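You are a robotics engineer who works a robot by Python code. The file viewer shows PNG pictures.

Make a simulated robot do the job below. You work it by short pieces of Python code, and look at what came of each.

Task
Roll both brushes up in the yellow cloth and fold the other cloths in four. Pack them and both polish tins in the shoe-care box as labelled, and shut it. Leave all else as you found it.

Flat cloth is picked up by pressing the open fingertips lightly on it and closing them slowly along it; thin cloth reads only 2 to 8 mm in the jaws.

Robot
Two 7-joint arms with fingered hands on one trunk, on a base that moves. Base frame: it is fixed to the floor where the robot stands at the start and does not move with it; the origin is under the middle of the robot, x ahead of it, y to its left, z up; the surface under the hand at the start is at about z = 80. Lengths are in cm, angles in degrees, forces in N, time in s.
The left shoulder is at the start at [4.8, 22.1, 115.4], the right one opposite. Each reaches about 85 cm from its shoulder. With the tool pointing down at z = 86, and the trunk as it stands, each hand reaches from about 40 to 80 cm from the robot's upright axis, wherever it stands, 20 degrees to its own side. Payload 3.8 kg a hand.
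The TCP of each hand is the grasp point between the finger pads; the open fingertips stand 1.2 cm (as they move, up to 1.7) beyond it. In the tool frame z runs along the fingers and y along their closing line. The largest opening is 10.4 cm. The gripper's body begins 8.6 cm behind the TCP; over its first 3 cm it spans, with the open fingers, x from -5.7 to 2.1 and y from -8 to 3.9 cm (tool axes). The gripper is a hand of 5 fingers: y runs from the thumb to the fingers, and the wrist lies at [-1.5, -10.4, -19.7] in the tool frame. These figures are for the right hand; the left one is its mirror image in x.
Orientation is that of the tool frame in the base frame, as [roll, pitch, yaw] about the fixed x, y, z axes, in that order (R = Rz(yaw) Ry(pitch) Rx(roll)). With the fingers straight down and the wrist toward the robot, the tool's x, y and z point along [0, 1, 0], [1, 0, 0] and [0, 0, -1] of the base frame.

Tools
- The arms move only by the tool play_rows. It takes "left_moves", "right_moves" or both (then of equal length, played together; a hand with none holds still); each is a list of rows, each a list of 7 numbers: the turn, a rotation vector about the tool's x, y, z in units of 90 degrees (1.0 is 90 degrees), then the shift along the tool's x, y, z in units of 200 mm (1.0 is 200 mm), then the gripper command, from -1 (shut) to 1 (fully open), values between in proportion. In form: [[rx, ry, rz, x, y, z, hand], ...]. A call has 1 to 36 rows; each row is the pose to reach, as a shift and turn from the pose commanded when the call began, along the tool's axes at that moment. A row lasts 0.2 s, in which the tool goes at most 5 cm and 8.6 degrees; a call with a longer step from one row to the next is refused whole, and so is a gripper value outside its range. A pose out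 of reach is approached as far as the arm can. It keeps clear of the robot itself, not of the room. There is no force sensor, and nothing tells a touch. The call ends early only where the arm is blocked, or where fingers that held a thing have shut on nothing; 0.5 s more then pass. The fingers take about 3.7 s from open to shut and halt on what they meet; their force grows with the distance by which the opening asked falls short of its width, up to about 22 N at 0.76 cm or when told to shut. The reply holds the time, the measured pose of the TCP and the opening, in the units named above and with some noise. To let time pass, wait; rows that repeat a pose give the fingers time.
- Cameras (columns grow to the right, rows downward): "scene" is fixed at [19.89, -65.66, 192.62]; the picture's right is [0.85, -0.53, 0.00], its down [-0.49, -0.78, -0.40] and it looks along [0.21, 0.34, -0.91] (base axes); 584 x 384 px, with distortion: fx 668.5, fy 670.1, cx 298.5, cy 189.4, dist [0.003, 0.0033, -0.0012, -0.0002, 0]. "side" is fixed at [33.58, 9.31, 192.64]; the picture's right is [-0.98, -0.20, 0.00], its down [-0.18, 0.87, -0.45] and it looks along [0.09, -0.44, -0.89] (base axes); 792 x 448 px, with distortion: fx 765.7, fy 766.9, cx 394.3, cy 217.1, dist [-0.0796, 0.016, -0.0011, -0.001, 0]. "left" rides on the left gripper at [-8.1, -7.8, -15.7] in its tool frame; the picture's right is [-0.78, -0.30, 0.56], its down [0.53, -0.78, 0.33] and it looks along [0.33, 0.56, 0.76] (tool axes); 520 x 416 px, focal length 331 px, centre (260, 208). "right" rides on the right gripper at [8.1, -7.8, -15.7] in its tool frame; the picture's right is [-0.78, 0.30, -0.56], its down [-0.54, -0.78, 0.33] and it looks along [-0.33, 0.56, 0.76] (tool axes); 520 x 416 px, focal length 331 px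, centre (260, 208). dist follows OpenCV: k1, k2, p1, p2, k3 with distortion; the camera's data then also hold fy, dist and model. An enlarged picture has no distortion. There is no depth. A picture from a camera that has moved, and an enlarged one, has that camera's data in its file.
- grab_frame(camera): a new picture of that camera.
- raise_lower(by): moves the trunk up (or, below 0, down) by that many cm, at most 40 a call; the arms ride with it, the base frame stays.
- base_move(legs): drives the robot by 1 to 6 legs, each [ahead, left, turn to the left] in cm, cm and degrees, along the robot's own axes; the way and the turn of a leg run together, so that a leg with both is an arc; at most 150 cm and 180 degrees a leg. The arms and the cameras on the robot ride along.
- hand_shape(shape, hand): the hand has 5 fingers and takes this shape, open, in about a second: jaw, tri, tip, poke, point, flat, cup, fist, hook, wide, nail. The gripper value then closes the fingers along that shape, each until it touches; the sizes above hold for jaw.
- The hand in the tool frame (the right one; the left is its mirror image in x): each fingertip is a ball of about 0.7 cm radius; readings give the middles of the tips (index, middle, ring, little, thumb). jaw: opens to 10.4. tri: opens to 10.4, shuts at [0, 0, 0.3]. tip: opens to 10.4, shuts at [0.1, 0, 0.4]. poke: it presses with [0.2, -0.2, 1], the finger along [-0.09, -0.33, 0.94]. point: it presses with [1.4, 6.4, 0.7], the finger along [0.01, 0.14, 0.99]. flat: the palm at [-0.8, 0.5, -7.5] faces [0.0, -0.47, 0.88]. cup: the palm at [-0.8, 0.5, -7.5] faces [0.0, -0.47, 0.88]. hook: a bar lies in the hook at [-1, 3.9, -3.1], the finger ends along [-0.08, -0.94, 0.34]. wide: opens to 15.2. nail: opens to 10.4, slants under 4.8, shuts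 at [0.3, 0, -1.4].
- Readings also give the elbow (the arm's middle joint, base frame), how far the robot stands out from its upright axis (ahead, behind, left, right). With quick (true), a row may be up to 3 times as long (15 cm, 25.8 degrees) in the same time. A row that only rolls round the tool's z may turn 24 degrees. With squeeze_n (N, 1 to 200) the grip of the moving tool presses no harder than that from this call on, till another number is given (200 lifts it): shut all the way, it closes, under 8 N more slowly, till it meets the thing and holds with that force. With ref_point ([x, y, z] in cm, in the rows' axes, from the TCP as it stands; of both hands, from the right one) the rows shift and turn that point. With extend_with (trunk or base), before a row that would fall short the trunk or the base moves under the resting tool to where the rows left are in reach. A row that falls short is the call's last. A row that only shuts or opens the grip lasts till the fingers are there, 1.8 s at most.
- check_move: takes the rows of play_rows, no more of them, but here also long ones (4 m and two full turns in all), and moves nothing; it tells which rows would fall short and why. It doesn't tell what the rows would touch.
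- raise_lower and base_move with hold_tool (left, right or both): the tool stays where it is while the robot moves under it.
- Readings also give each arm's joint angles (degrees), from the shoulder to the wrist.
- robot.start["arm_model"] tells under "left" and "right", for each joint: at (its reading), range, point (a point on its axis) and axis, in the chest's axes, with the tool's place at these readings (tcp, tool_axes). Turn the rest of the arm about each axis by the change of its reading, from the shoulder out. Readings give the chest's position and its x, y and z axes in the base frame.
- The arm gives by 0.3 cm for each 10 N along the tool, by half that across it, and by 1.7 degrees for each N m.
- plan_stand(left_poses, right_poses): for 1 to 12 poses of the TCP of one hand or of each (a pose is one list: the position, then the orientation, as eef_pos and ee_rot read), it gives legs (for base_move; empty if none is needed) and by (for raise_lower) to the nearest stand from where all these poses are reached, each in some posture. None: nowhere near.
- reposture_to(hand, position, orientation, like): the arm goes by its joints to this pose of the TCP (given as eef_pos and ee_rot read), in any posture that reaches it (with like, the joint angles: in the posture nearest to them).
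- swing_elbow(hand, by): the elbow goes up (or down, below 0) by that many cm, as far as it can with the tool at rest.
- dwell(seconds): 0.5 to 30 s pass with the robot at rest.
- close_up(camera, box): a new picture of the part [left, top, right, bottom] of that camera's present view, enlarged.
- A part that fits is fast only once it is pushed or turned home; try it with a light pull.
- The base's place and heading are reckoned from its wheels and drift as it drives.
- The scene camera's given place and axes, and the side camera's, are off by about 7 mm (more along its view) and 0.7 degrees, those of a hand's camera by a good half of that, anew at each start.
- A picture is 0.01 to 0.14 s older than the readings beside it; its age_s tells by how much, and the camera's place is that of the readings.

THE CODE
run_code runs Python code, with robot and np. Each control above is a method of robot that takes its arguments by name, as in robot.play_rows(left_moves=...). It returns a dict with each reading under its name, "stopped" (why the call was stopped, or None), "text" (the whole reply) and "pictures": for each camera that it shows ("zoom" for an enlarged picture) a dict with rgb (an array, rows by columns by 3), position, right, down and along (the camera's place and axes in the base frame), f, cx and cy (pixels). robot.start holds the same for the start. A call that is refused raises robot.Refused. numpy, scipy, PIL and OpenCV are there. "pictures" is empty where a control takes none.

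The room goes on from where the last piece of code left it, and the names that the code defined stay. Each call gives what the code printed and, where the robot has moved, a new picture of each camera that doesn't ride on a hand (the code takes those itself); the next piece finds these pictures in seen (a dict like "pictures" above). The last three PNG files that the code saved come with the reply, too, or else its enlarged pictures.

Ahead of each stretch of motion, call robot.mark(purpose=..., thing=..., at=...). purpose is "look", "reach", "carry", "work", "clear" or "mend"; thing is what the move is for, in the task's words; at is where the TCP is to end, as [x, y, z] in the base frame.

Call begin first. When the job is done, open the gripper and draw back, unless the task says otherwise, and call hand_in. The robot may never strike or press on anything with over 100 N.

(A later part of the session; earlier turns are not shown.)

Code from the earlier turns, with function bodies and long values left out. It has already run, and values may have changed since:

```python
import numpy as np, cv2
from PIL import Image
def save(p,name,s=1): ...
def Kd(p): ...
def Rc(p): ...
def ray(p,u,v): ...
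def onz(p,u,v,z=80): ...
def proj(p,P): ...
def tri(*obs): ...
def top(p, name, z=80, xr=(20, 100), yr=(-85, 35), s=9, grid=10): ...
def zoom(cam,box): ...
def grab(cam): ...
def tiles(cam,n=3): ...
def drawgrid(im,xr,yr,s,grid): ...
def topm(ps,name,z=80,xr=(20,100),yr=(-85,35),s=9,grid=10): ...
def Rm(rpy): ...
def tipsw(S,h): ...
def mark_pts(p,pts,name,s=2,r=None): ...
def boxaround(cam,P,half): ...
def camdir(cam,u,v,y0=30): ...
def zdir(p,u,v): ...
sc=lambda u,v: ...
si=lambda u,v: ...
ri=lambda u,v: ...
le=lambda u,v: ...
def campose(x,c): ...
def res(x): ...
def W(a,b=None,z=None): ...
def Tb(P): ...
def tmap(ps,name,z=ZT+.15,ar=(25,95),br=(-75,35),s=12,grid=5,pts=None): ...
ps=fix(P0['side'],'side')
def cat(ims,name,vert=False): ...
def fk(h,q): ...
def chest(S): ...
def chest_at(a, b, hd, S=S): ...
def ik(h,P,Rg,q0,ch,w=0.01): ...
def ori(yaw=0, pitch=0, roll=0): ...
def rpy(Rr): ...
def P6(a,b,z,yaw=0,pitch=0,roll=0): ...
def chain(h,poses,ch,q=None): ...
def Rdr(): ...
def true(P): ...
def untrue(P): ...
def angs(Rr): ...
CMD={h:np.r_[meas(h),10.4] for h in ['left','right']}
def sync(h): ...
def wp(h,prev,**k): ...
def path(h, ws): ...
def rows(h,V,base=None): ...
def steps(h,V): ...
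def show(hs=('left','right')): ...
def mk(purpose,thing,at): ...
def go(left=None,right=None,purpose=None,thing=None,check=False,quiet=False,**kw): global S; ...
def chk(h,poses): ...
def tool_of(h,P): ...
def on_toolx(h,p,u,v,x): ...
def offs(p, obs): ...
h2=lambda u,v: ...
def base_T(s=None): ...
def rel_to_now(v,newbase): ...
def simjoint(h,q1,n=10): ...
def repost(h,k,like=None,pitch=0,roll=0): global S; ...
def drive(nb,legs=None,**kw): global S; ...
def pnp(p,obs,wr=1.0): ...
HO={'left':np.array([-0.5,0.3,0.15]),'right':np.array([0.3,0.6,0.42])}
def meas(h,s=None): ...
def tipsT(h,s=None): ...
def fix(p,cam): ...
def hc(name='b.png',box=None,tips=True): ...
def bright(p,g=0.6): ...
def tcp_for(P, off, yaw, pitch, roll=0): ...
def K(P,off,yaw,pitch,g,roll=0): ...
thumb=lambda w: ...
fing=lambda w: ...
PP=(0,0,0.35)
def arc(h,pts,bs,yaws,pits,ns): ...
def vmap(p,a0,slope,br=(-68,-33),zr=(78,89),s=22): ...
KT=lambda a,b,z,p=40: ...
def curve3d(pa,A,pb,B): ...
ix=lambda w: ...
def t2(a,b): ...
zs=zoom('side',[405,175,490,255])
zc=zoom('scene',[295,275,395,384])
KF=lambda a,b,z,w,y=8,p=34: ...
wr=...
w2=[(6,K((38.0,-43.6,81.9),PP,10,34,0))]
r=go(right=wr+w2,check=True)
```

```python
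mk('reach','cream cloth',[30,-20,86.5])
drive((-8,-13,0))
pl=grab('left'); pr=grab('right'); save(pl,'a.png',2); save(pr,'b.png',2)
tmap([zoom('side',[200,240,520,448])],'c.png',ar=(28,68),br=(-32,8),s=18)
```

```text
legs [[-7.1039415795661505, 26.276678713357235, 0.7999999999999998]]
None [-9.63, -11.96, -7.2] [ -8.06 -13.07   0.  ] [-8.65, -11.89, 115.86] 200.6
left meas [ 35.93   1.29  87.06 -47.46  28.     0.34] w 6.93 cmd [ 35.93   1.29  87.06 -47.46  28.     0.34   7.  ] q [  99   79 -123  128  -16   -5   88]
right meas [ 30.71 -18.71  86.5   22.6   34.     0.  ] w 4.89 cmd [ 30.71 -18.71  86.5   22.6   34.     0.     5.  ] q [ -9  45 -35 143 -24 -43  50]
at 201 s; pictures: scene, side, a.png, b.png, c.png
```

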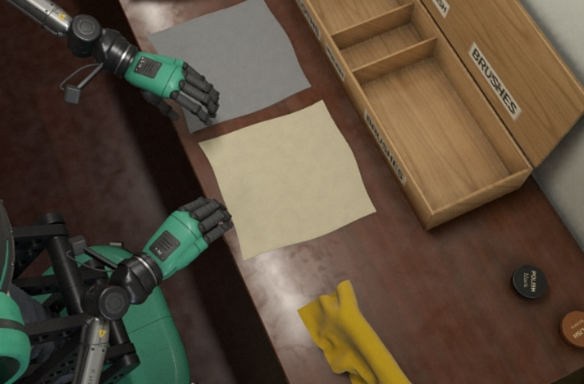

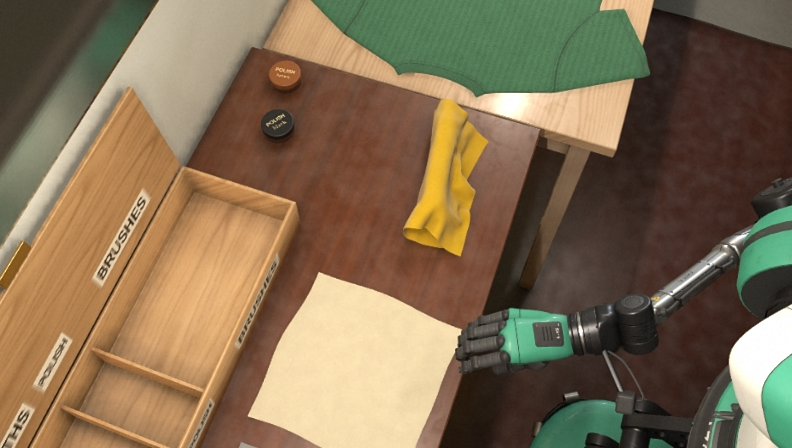

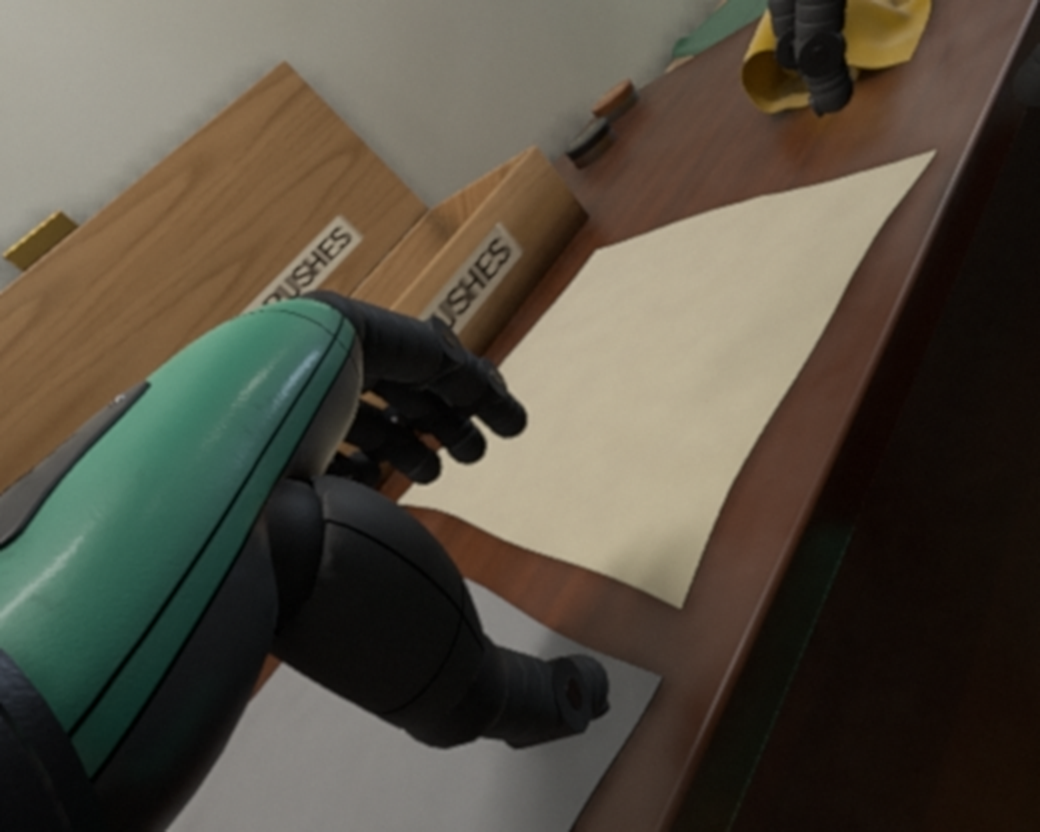

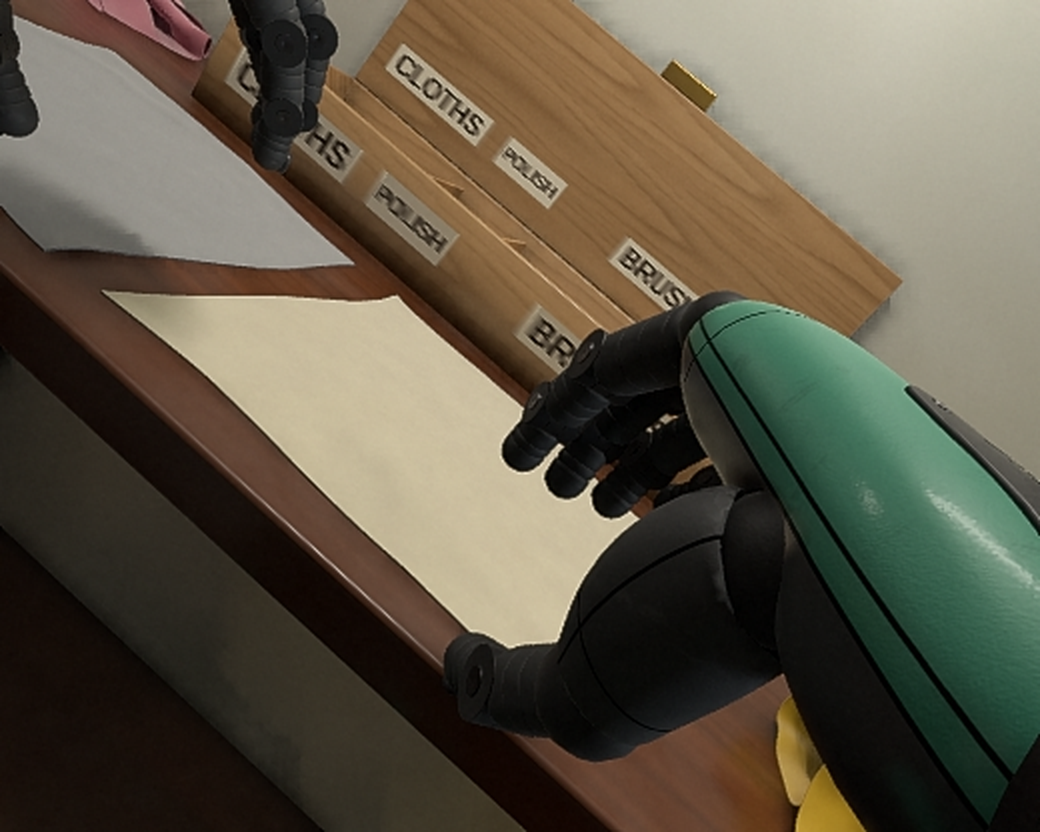

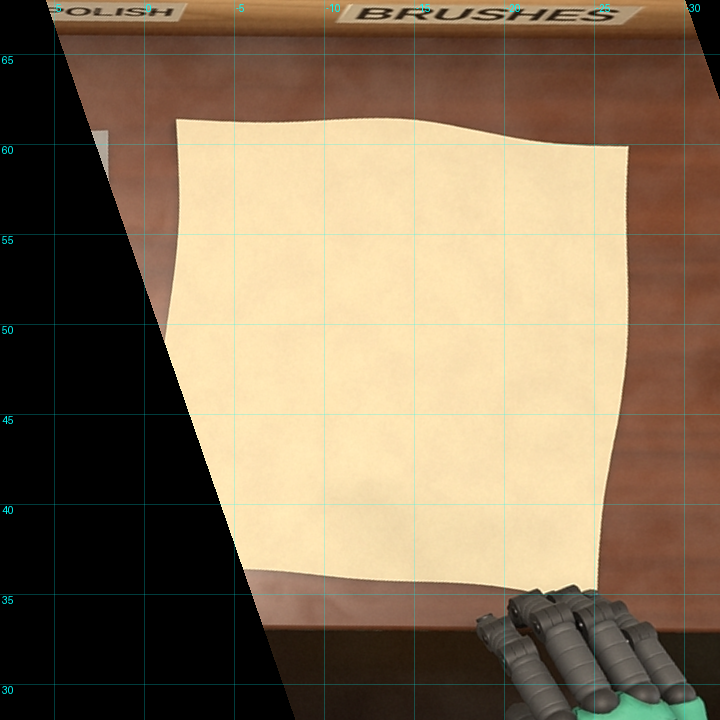

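```python
cNL=(36.0,0.0,79.95);cNR=(34.5,-25.15,79.95);cFL=(61.4,-1.75,79.95);cFR=(59.87,-26.9,79.95);gNR=(35.4,2.6,79.95);gFR=(60.8,1.98,79.95)
obsL=[(h2(683,608),cNL),(h2(936,151),cNR),(h2(595,250),cFR),(h2(397,503),cFL),(h2(662,677),gNR),(h2(590,214),(66,-34.08,79.8))]
obsR=[(h2(102,291),cNL),(h2(398,295),cFL),(h2(355,263),gFR),(h2(47,251),gNR),(h2(437,264),(65.9,-1.55,82.92)),(h2(610,262),(86.2,-10.3,91.1))]
print(pnp(pl,obsL)); print(pnp(pr,obsR))
Z=[zoom('side',boxaround('side',W(31,-19,88),70)),zoom('scene',boxaround('scene',W(36,1,88),55))]
cat([mark_pts(Z[0],W(tipsT('right')),None,s=1,r=.7),mark_pts(Z[1],W(tipsT('left')),None,s=1,r=.7)],'a.png')
save(zoom('right',[0,0,130,104]),'b.png',2)
print('lid corner',tri((pl,*h2(285,61)),(pr,*h2(903,281)),(ps,130,88)),Tb(tri((pl,*h2(285,61)),(pr,*h2(903,281)),(ps,130,88))[0]))
print('tab',Tb(tri((pl,*h2(61,211)),(pr,*h2(717,95)))[0]),Tb(tri((pl,*h2(3,256)),(pr,*h2(673,60)))[0]))
```

```text
('cam', array([ 0.2 ,  0.79, -0.15]), 'rot', array([0.01, 0.3 , 0.13]), 'tcp', array([ 0.16,  0.83, -0.23]), 'rms', np.float64(0.03900000000000001))
('cam', array([-0.07,  0.31,  0.28]), 'rot', array([-0.4 , -0.13,  0.41]), 'tcp', array([-0.04,  0.37,  0.33]), 'rms', np.float64(0.073))
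lid corner (array([ 83.07, -45.24, 107.89]), [0.49, 0.1, 0.58]) [ 88.08504372 -34.47183738 107.89      ]
tab [ 86.92966282  -8.41114869 109.45      ] [ 87.39107758  -2.72850877 109.44      ]
at 201 s; pictures: a.png, b.png
```

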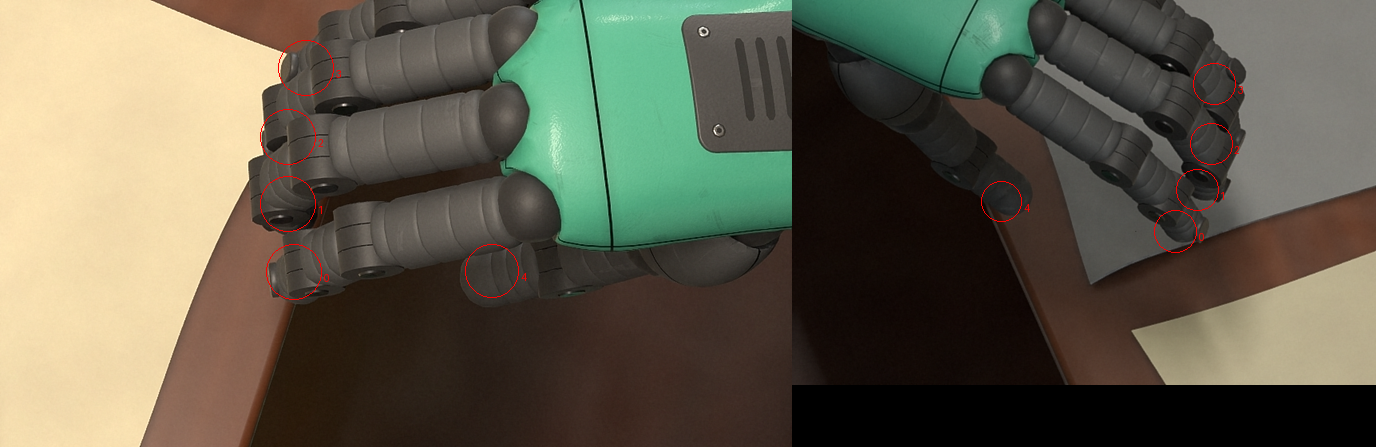

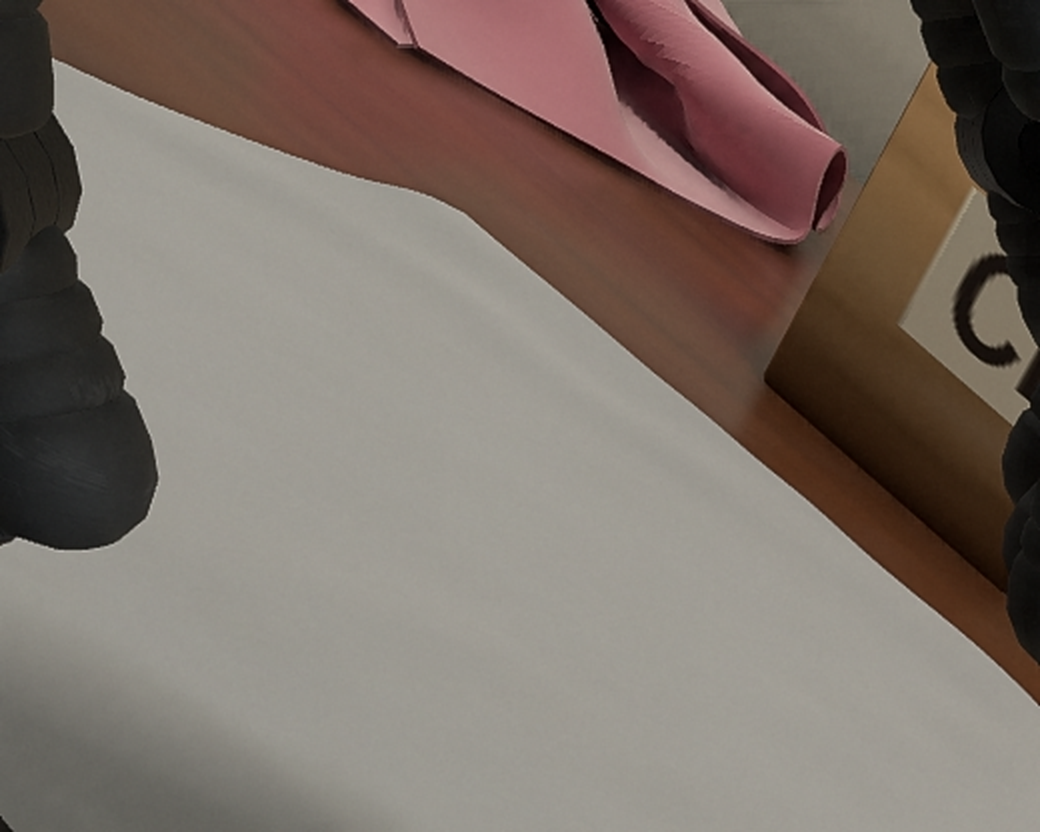

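```python
HO['left']+=np.array([0.2,0.7,0]); HO['right']+=np.array([0,0.4,0])
for h in CMD: sync(h)
PSI=28
def edge_drag(bl,br,dl,dr,n0=9,check=False,zl=80.6,zr=80.58):
    # bl,br: where the thumbs come up; dl,dr: how far each side is drawn
    ws={}
    for h,sg,b,d,zc in (('left',-1,bl,dl,zl),('right',1,br,dr,zr)):
        if b is None: continue
        w=float(np.clip((d+2.9)/(np.cos(np.radians(40))*np.cos(np.radians(PSI)))-1.5,7,10.2))
        bf=b+sg*2.6; a0=34.2+d
        ws[h]=[(n0,K((a0-1.2,bf,83.2),fing(w),sg*PSI,39,w)),(3,K((a0,bf,81.2),fing(w),sg*PSI,40,w)),(1,K((a0,bf,zc),fing(w),sg*PSI,40,w)),(1,K((a0-0.2,bf,zc),fing(w),sg*PSI,40,w)),(7,K((34.2,bf,zc),fing(w),sg*PSI,40,w))]
        V=path(h,ws[h]); print(h,round(w,1),[[float(x) for x in (v[:3]+Tb(ori(*v[3:6])@np.array(thumb(v[6])))).round(1)[[0,2]]] for v in V[:n0+4]])
    return ws
ws=edge_drag(-2.3,-23.1,5.6,4.6)
r=go(**ws,check=True)
```

```text
left 10.2 [[33.4, 84.1], [33.0, 83.3], [32.5, 82.3], [32.0, 81.2], [31.5, 80.1], [31.1, 78.9], [30.8, 77.8], [30.6, 76.8], [30.5, 75.9], [30.9, 75.2], [31.5, 74.4], [31.8, 73.8], [31.8, 73.2]]
right 9.6 [[28.4, 83.8], [28.5, 83.0], [28.6, 82.1], [28.7, 81.1], [28.8, 80.1], [29.0, 79.1], [29.3, 78.1], [29.6, 77.1], [29.9, 76.3], [30.4, 75.6], [31.0, 74.8], [31.2, 74.2], [31.2, 73.5]]
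21 {'left': (np.float64(1.16), np.float64(3.29)), 'right': (np.float64(1.08), np.float64(1.04))} every row is in reach
left fingertips at the last pose, as now bent (base frame): [[32.1, -9.8, 79.4], [33.1, -8.5, 79.4], [33.9, -6.9, 79.7], [34.2, -5.3, 80.9], [27.1, -5.6, 74.0]]
right fingertips at the last pose, as now bent (base frame): [[29.0, -25.6, 78.7], [29.6, -27.2, 78.7], [30.0, -28.7, 79.1], [30.0, -30.3, 80.2], [24.5, -27.9, 74.6]]
at 201 s; pictures: scene, side
```

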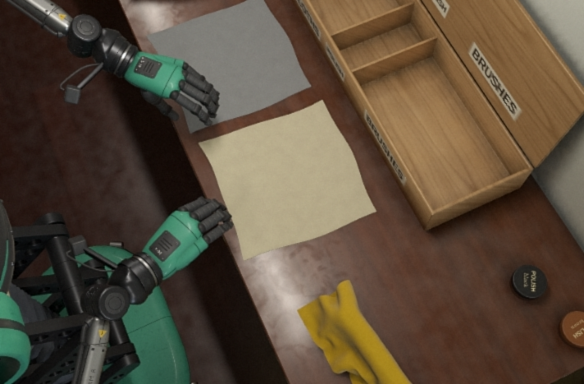

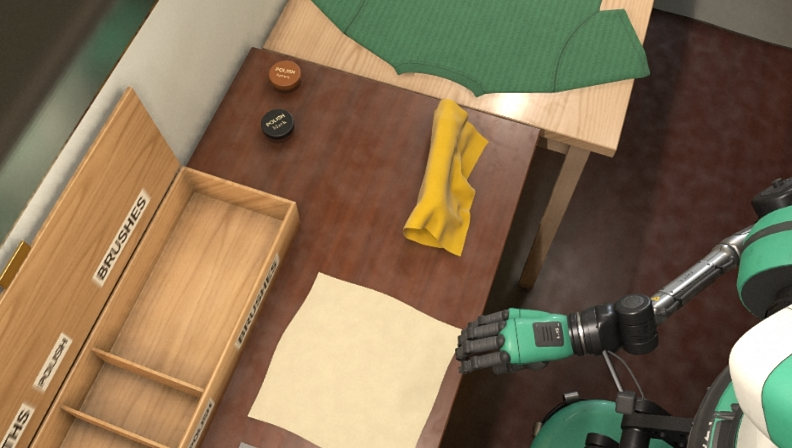

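```python
show()
p1=grab('scene');p2=grab('side')
save(p1,'scene.png',2);save(p2,'side.png',1.5)
tmap([p1],'top.png',80,(25,95),(-70,40),9)
print(ws)
import inspect
```

```text
left meas [ 36.13   1.99  87.06 -47.46  28.     0.34] w 6.93 cmd [ 36.13   1.99  87.06 -47.46  28.     0.34   7.  ] q [  99   79 -123  128  -16   -5   88]
right meas [ 30.71 -18.31  86.5   22.6   34.     0.  ] w 4.89 cmd [ 30.71 -18.31  86.5   22.6   34.     0.     5.  ] q [ -9  45 -35 143 -24 -43  50]
{'left': [(9, {'a': np.float64(34.37306140400943), 'b': np.float64(-2.6524968814578824), 'z': np.float64(79.86375662790188), 'yaw': -28, 'pitch': 39, 'roll': 0, 'g': 10.2}), (3, {'a': np.float64(35.62511523049357), 'b': np.float64(-2.680174391953571), 'z': np.float64(77.78071477773432), 'yaw': -28, 'pitch': 40, 'roll': 0, 'g': 10.2}), (1, {'a': np.float64(35.62511523049357), 'b': np.float64(-2.680174391953571), 'z': np.float64(77.18071477773431), 'yaw': -28, 'pitch': 40, 'roll': 0, 'g': 10.2}), (1, {'a': np.float64(35.42511523049357), 'b': np.float64(-2.680174391953571), 'z': np.float64(77.18071477773431), 'yaw': -28, 'pitch': 40, 'roll': 0, 'g': 10.2}), (7, {'a': np.float64(30.02511523049357), 'b': np.float64(-2.680174391953571), 'z': np.float64(77.18071477773431), 'yaw': -28, 'pitch': 40, 'roll': 0, 'g': 10.2})], 'right': [(9, {'a': np.float64(33.58286445532095), 'b': np.float64(-22.635948857368426), 'z': np.float64(80.0561747990841), 'yaw': 28, 'pitch': 39, 'roll': 0, 'g': 9.588488998866751}), (3, {'a': np.float64(34.83192124838149), 'b': np.float64(-22.609864897811068), 'z': np.float64(77.97725062509204), 'yaw': 28, 'pitch': 40, 'roll': 0, 'g': 9.588488998866751}), (1, {'a': np.float64(34.83192124838149), 'b': np.float64(-22.609864897811068), 'z': np.float64(77.35725062509204), 'yaw': 28, 'pitch':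 40, 'roll': 0, 'g': 9.588488998866751}), (1, {'a': np.float64(34.63192124838149), 'b': np.float64(-22.609864897811068), 'z': np.float64(77.35725062509204), 'yaw': 28, 'pitch': 40, 'roll': 0, 'g': 9.588488998866751}), (7, {'a': np.float64(30.231921248381493), 'b': np.float64(-22.609864897811068), 'z': np.float64(77.35725062509204), 'yaw': 28, 'pitch': 40, 'roll': 0, 'g': 9.588488998866751})]}
at 201 s; pictures: scene.png, side.png, top.png
```

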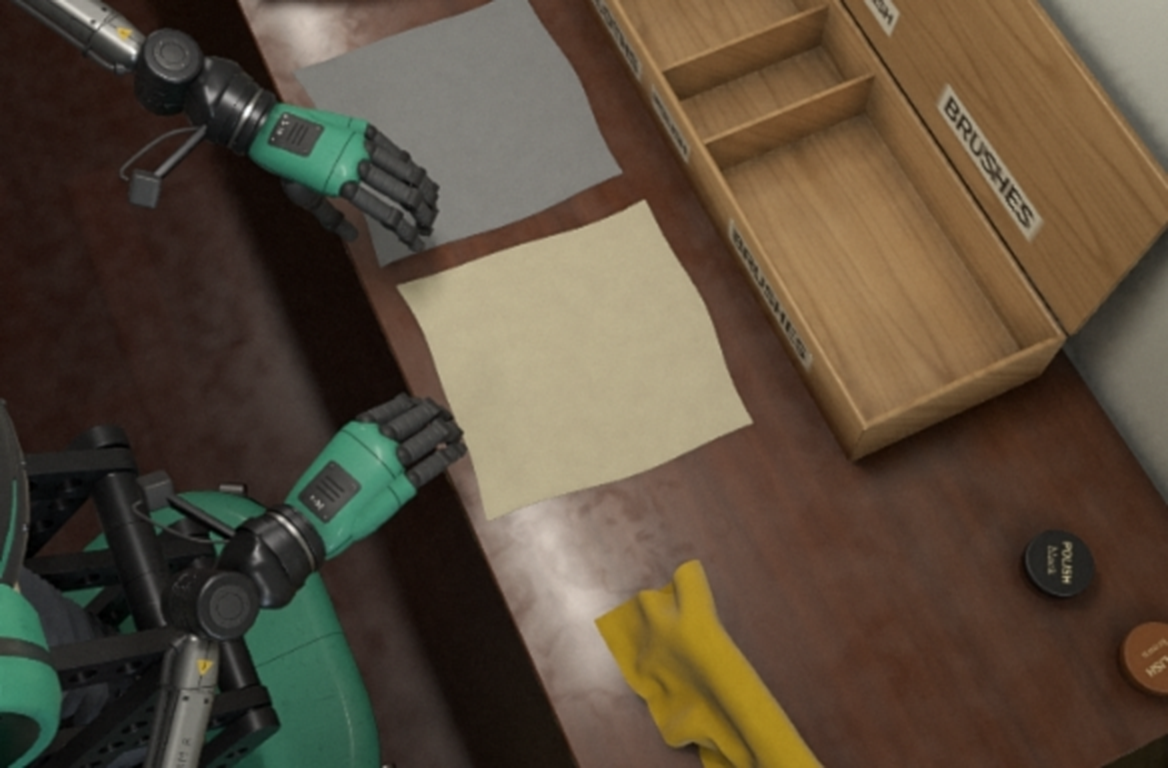

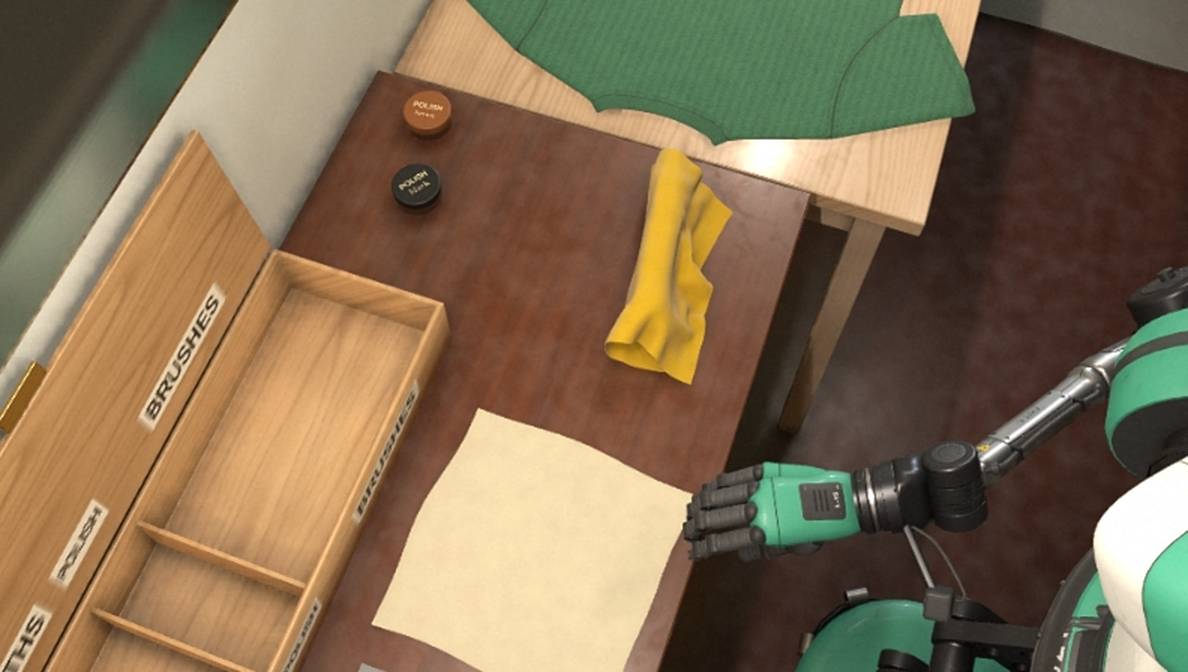

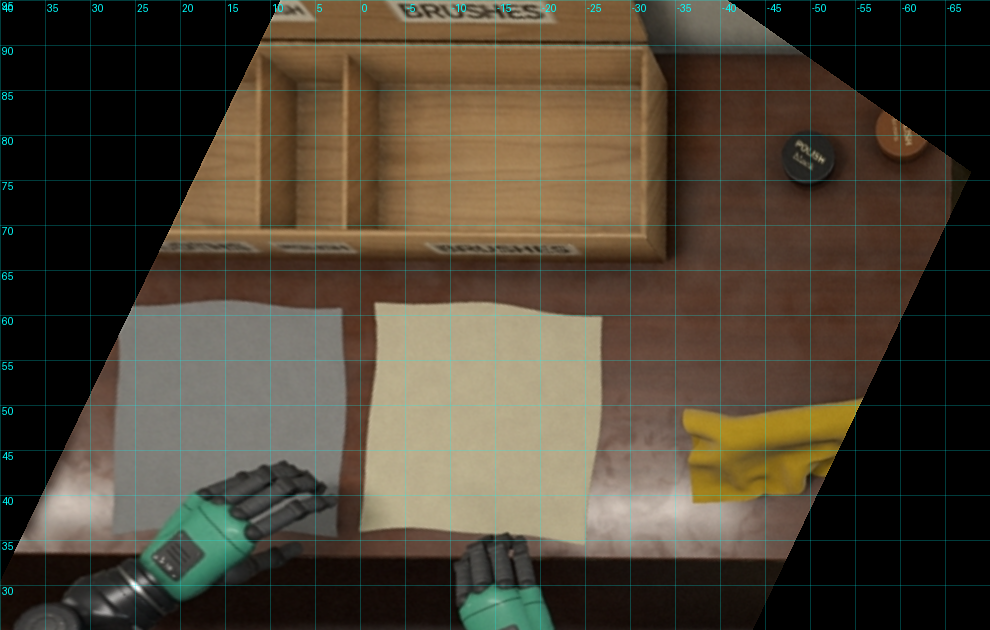

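```python
go(**ws,purpose='reach',thing='cream cloth')
p1=grab('scene');p2=grab('side')
tmap([p1],'top.png',80,(20,70),(-45,20),14)
hc('hc.png',tips=True)
```

```text
left meas [ 30.04  -2.59  77.46 -27.91  40.7   -0.13] w 9.9 cmd [ 30.03  -2.68  77.18 -28.    40.     0.    10.2 ] q [  51   64 -106  125  -65  -52  118]
right meas [ 30.14 -22.49  77.5   28.28  40.2   -0.13] w 9.69 cmd [ 30.23 -22.61  77.36  28.    40.     0.     9.59] q [-27  35 -17 126 -38  -5  56]
at 206 s; pictures: scene, side, top.png, hc.png
```

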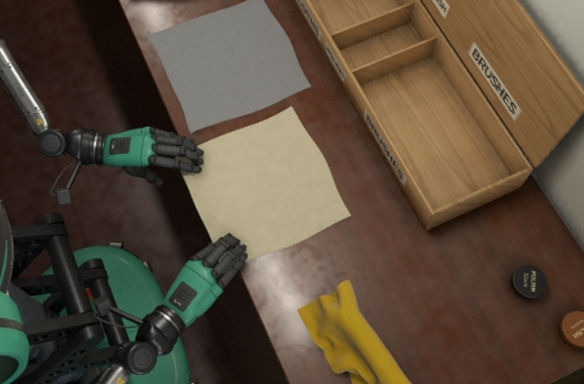

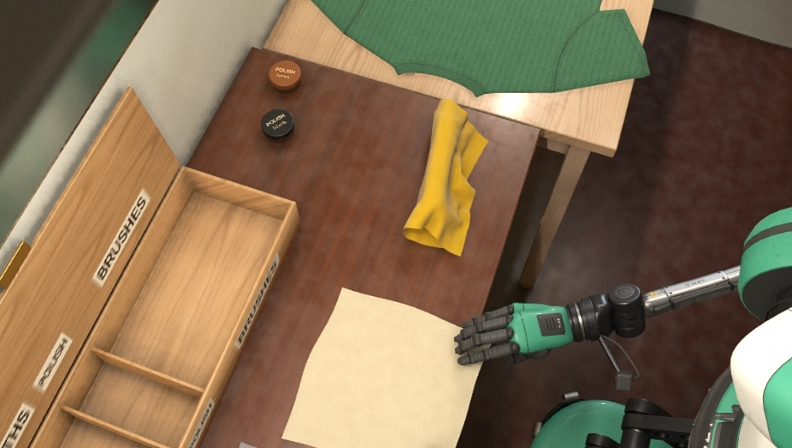

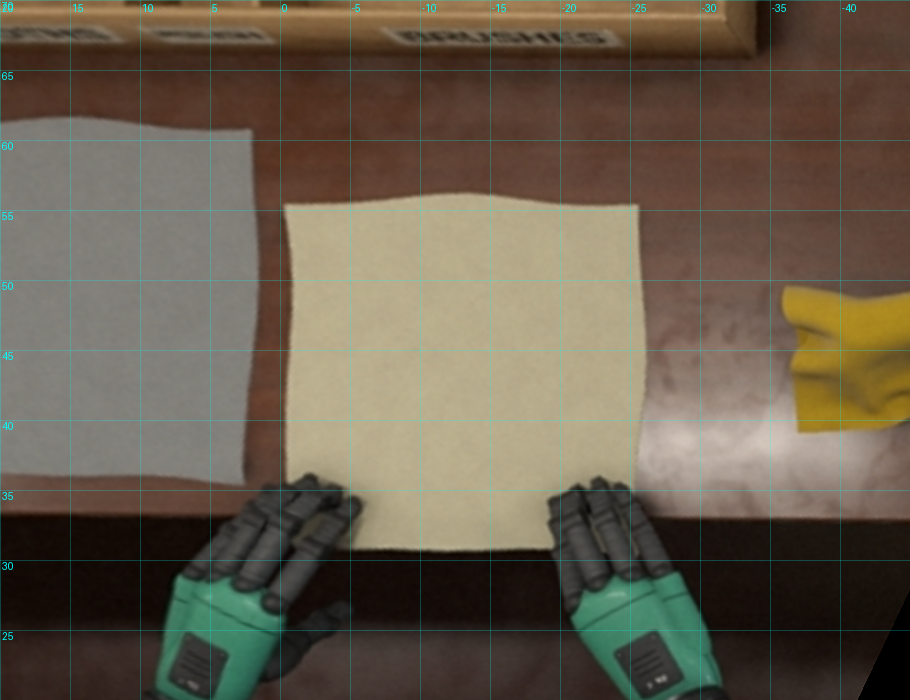

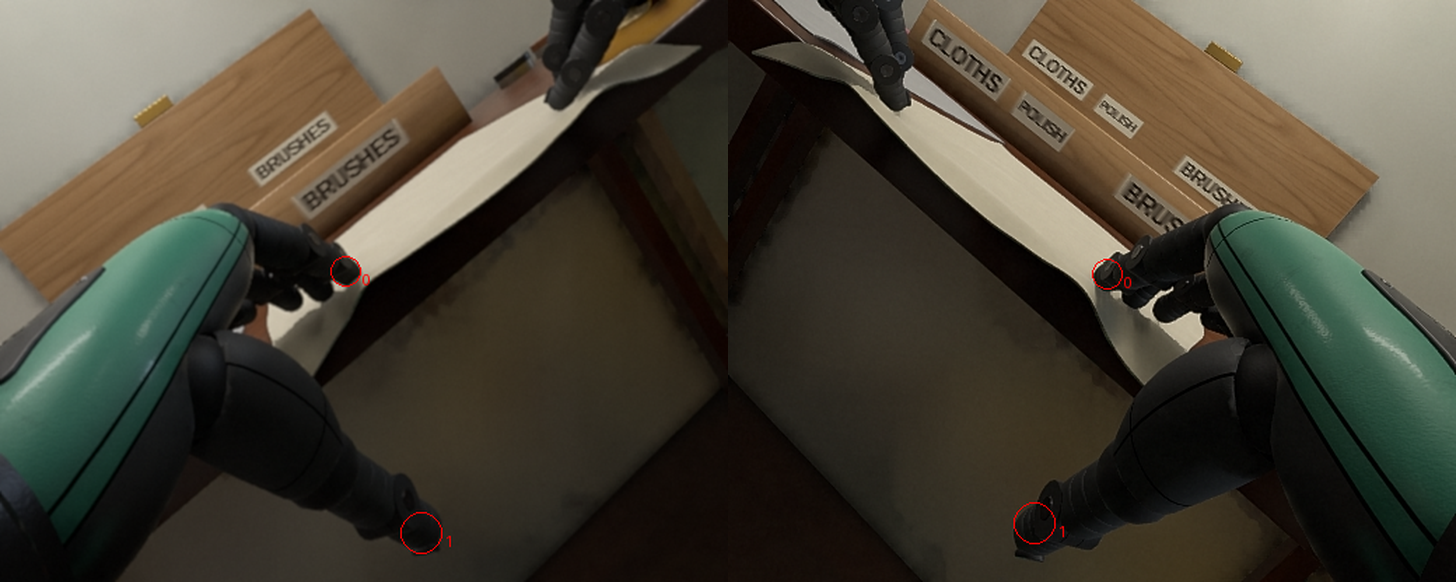

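```python
def scoop(h,b,psi=None,a=32.2,gend=0):
    sg=-1 if h=='left' else 1
    y=sg*PSI if psi is None else psi
    dz=0.1 if h=='left' else 0
    return [(2,K((a-3.9,b-sg*0.5,74.9+dz),thumb(8.9),y,40,8.9)),(4,K((a-0.3,b,75.4+dz),thumb(8.3),y,40,8.3)),(3,K((a,b,76.6+dz),thumb(6.6),y,40,6.6)),(8,K((a,b,79.4+dz),thumb(2.2),y,40,2.2)),(5,K((a,b,80.7+dz),thumb(0.3),y,40,0)),(1,dict(g=0))]
ws=dict(left=scoop('left',-2.6),right=scoop('right',-23.1))
for h in ws:
    V=path(h,ws[h]); print(h,[[float(x) for x in (v[:3]+Tb(ori(*v[3:6])@np.array(fing(v[6])))).round(1)[[0,2]]] for v in V])
r=go(**ws,check=True)
if 'every row' in r['text']:
    go(**ws,purpose='reach',thing='cream cloth',squeeze_n=15)
    hc('hc.png',tips=True)
```

```text
left [[34.6, 81.1], [35.4, 81.6], [36.3, 81.6], [37.4, 81.7], [38.3, 81.7], [38.6, 81.7], [38.4, 81.7], [38.1, 81.8], [37.7, 81.8], [37.4, 81.8], [37.1, 81.8], [36.7, 81.8], [36.3, 81.8], [35.9, 81.8], [35.5, 81.8], [35.1, 81.8], [34.8, 81.8], [34.4, 81.8], [34.1, 81.8], [33.7, 81.8], [33.5, 81.8], [33.4, 81.8], [33.4, 81.8]]
right [[34.7, 81.0], [35.4, 81.5], [36.3, 81.5], [37.4, 81.6], [38.3, 81.6], [38.6, 81.6], [38.4, 81.6], [38.1, 81.7], [37.7, 81.7], [37.4, 81.7], [37.1, 81.7], [36.7, 81.7], [36.3, 81.7], [35.9, 81.7], [35.5, 81.7], [35.1, 81.7], [34.8, 81.7], [34.4, 81.7], [34.1, 81.7], [33.7, 81.7], [33.5, 81.7], [33.4, 81.7], [33.4, 81.7]]
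23 {'left': (np.float64(1.37), np.float64(0.0)), 'right': (np.float64(1.13), np.float64(0.0))} every row is in reach
left fingertips at the last pose, as now bent (base frame): [[35.5, -10.9, 84.7], [36.6, -9.6, 84.8], [37.5, -8.2, 85.1], [37.1, -6.2, 86.3], [28.6, -5.3, 77.5]]
right fingertips at the last pose, as now bent (base frame): [[33.0, -25.5, 84.3], [33.6, -27.1, 84.3], [34.0, -28.8, 84.7], [33.4, -30.5, 85.9], [25.3, -29.1, 77.3]]
left meas [ 32.65  -2.83  81.62 -27.83  40.2   -0.26] w 0.0 cmd [ 32.66  -2.84  81.63 -28.    40.     0.     0.  ] q [  57   66 -104  130  -55  -48  112]
right meas [ 32.59 -22.67  81.56  28.2   39.9    0.  ] w 0.0 cmd [ 32.66 -22.86  81.53  28.    40.     0.     0.  ] q [-20  46 -21 130 -32 -15  60]
at 212 s; pictures: scene, side, hc.png
```

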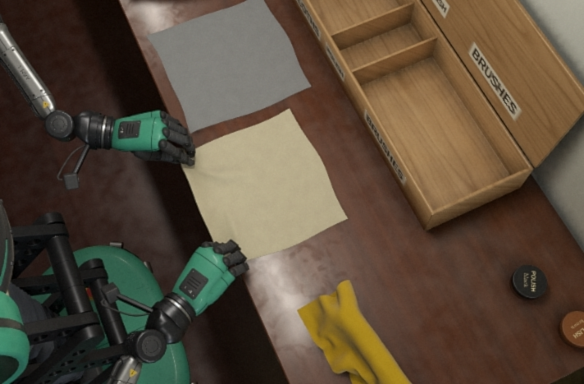

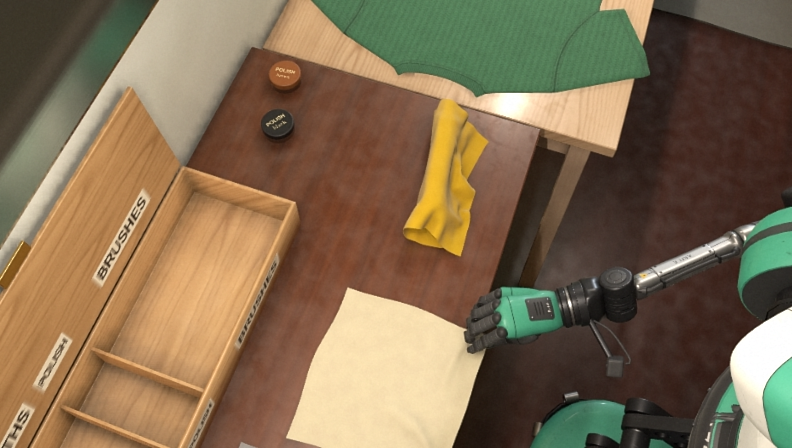

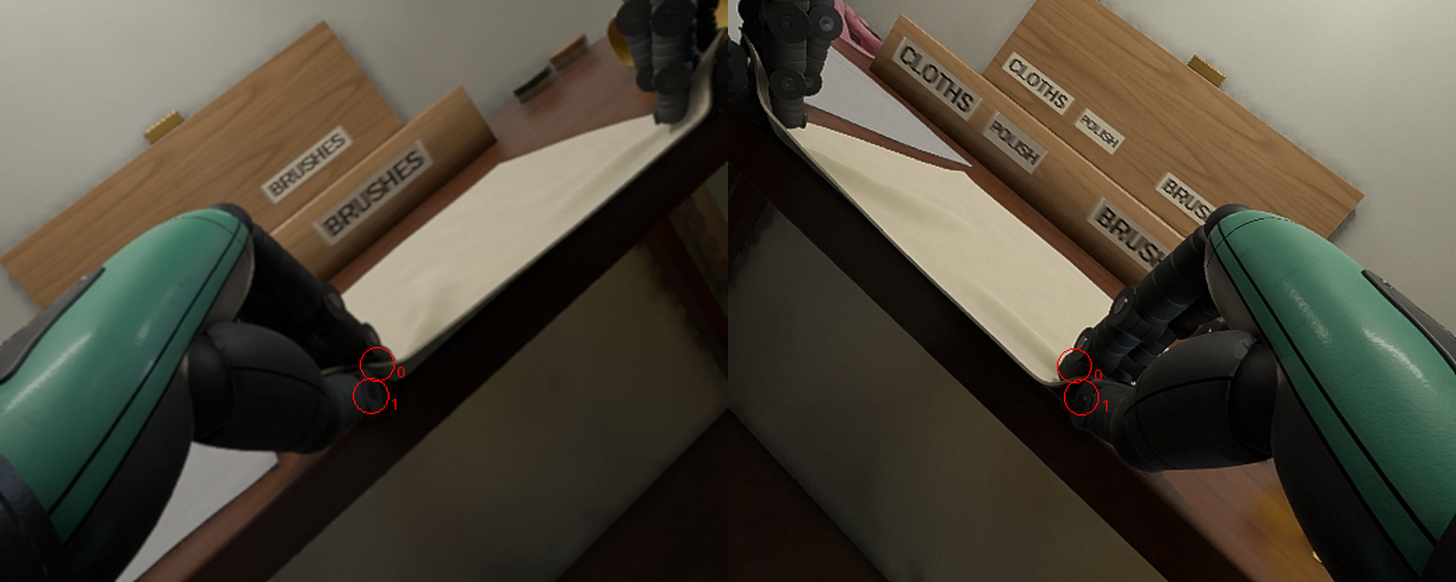

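```python
def pp(h): 
    v=meas(h); return (np.array(v[:3])+Tb(ori(*v[3:6])@np.array(PP))).round(2)
print(PP,pp('left'),pp('right'))
pts=[(34.2,85),(38.5,89.3),(44,90.5),(50,87.3)]
ws={'left':arc('left',pts,[-2.95]*4,[28,29,30,30],[30,12,-6,-20],[4,4,4,4]),'right':arc('right',pts,[-22.8]*4,[28,29,30,30],[30,12,-6,-20],[4,4,4,4])}
def campos(h,v):
    o=(-8.1 if h=='left' else 8.1,-7.8,-15.7); return v[:3]+Tb(ori(*v[3:6])@np.array(o))
VL=path('left',ws['left']);VR=path('right',ws['right'])
print([round(float(np.linalg.norm(campos('left',a)-campos('right',b))),1) for a,b in zip(VL,VR)])
r=go(**ws,check=True)
if 'every row' in r['text']:
    go(**ws,purpose='work',thing='cream cloth')
    p1=grab('scene');p2=grab('side')
    cat([tmap([p1],'t1.png',80,(25,68),(-35,10),14),tmap([p2],'t2.png',80,(25,68),(-35,10),14)],'top.png')
    hc('hc.png',tips=True)
```

```text
(0, 0, 0.35) [32.85 -2.94 81.35] [ 32.79 -22.56  81.29]
[20.6, 20.3, 19.9, 19.4, 18.8, 18.1, 17.3, 16.3, 15.3, 14.2, 13.1, 11.9, 10.7, 9.4, 8.3, 7.7]
16 {'left': (np.float64(2.11), np.float64(4.91)), 'right': (np.float64(2.11), np.float64(4.91))} every row is in reach
left fingertips at the last pose, as now bent (base frame): [[48.9, -11.0, 87.1], [50.2, -9.1, 87.0], [51.2, -7.9, 87.4], [52.5, -7.1, 88.6], [49.0, -9.8, 87.4]]
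right fingertips at the last pose, as now bent (base frame): [[46.3, -29.0, 86.8], [46.8, -30.6, 86.7], [47.4, -32.2, 87.2], [48.6, -33.3, 88.3], [45.7, -30.0, 87.2]]
left meas [ 50.12  -3.1   87.85 -30.34 -19.6   -0.42] w 0.0 cmd [ 50.1   -3.01  87.63 -30.   -20.     0.     0.  ] q [  98   28 -100   75   88  -64   18]
right meas [ 50.04 -22.5   87.84  30.17 -19.9    0.21] w 0.0 cmd [ 50.1  -22.74  87.63  30.   -20.     0.     0.  ] q [ 67  24 -52  78  54 -88   9]
at 216 s; pictures: scene, side, t2.png, top.png, hc.png
```

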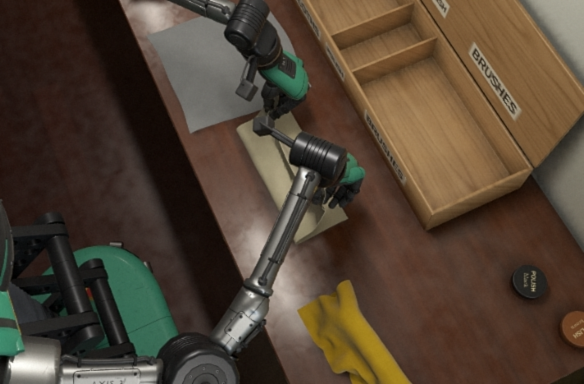

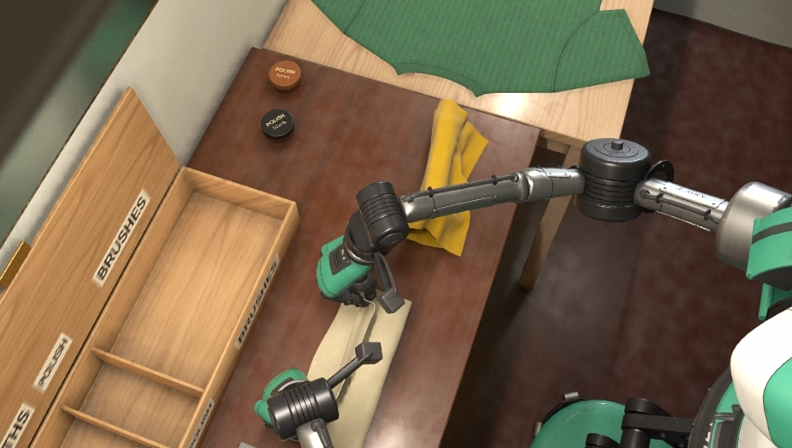

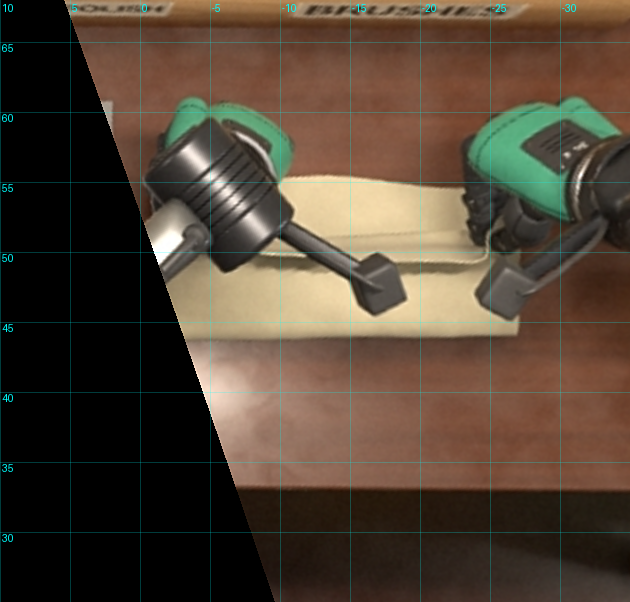

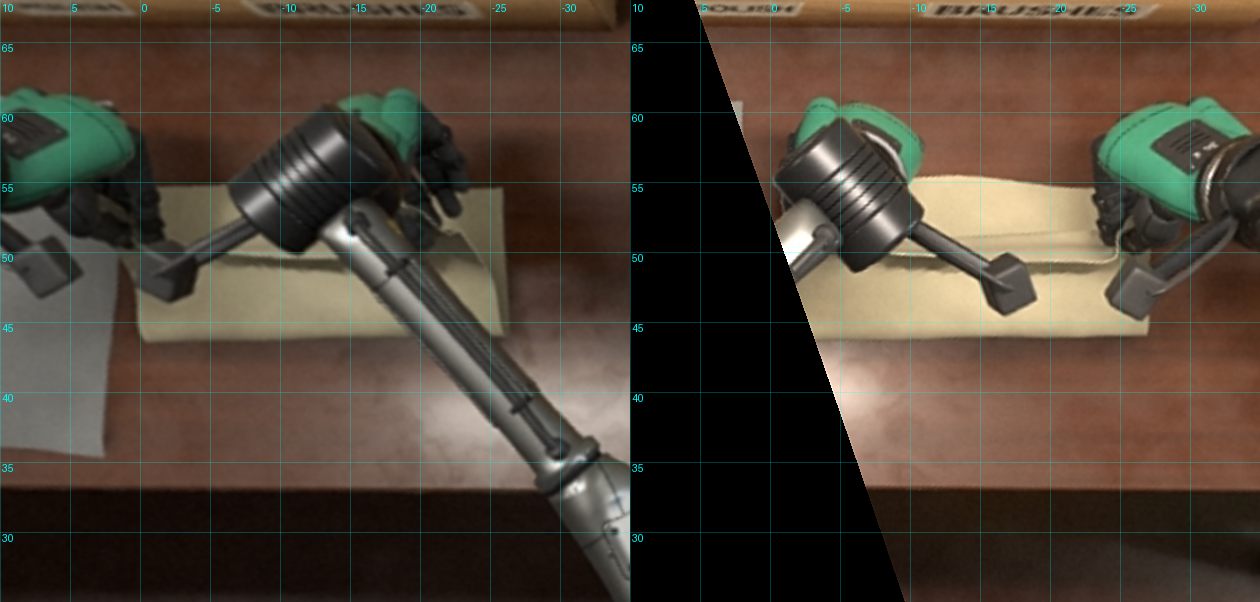

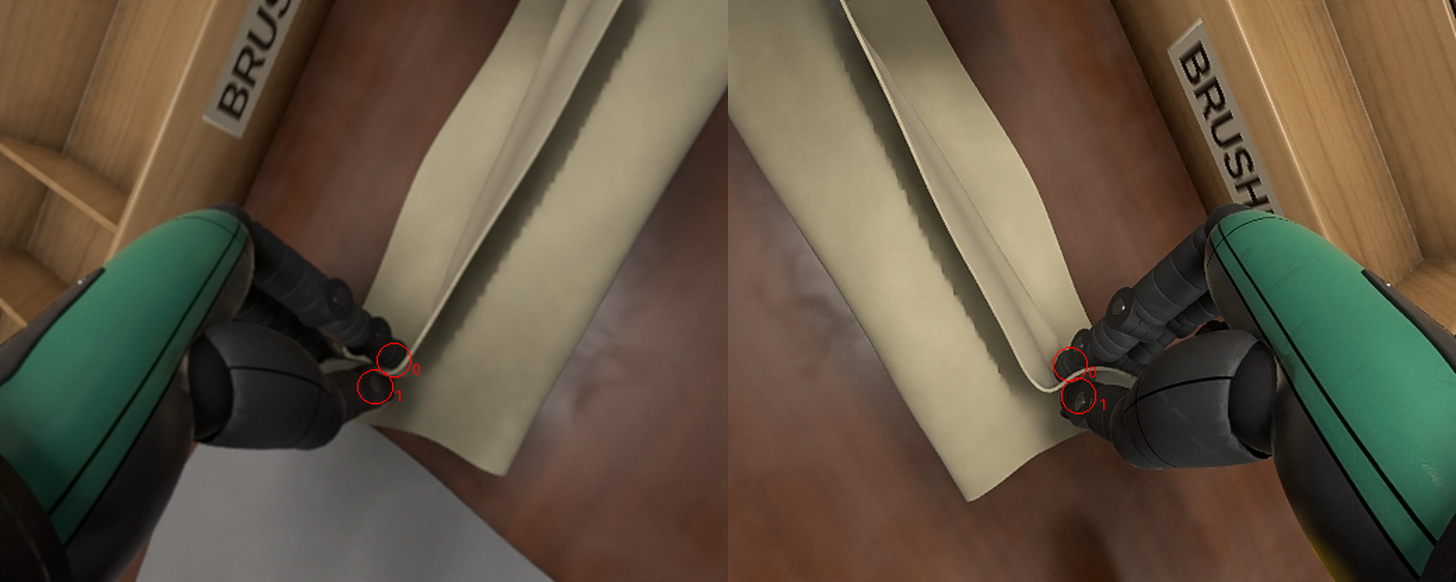

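```python
pts=[(46.5,90.2),(43.3,92.4),(41.2,90.8)]
ws={'left':arc('left',pts,[-2.95]*3,[29]*3,[-14,-8,-5],[3,3,3]),'right':arc('right',pts,[-22.8]*3,[29]*3,[-14,-8,-5],[3,3,3])}
r=go(**ws,check=True)
if 'every row' in r['text']:
    go(**ws,purpose='mend',thing='cream cloth')
    p1=grab('scene');p2=grab('side')
    cat([tmap([p1],'t1.png',80,(25,68),(-35,10),14),tmap([p2],'t1.png',80,(25,68),(-35,10),14)],'top.png')
    hc('hc.png',tips=True)
```

```text
9 {'left': (np.float64(1.8), np.float64(2.37)), 'right': (np.float64(1.8), np.float64(2.37))} every row is in reach
left fingertips at the last pose, as now bent (base frame): [[40.3, -10.2, 90.5], [41.5, -8.0, 90.5], [42.4, -6.8, 90.9], [43.4, -5.7, 92.2], [40.3, -8.8, 90.8]]
right fingertips at the last pose, as now bent (base frame): [[37.5, -27.8, 90.4], [38.2, -29.5, 90.3], [38.6, -31.1, 90.7], [39.4, -32.4, 92.0], [36.9, -28.9, 90.5]]
left meas [ 41.18  -2.99  91.37 -29.32  -4.8   -0.2 ] w 0.0 cmd [ 41.23  -2.96  91.15 -29.    -5.     0.     0.  ] q [ 102   50 -101  114   68  -56   43]
right meas [ 41.05 -22.6   91.28  29.09  -5.1   -0.1 ] w 0.0 cmd [ 41.23 -22.79  91.15  29.    -5.     0.     0.  ] q [ 54  44 -47 116  51 -82  26]
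at 218 s; pictures: scene, side, t1.png, top.png, hc.png
```

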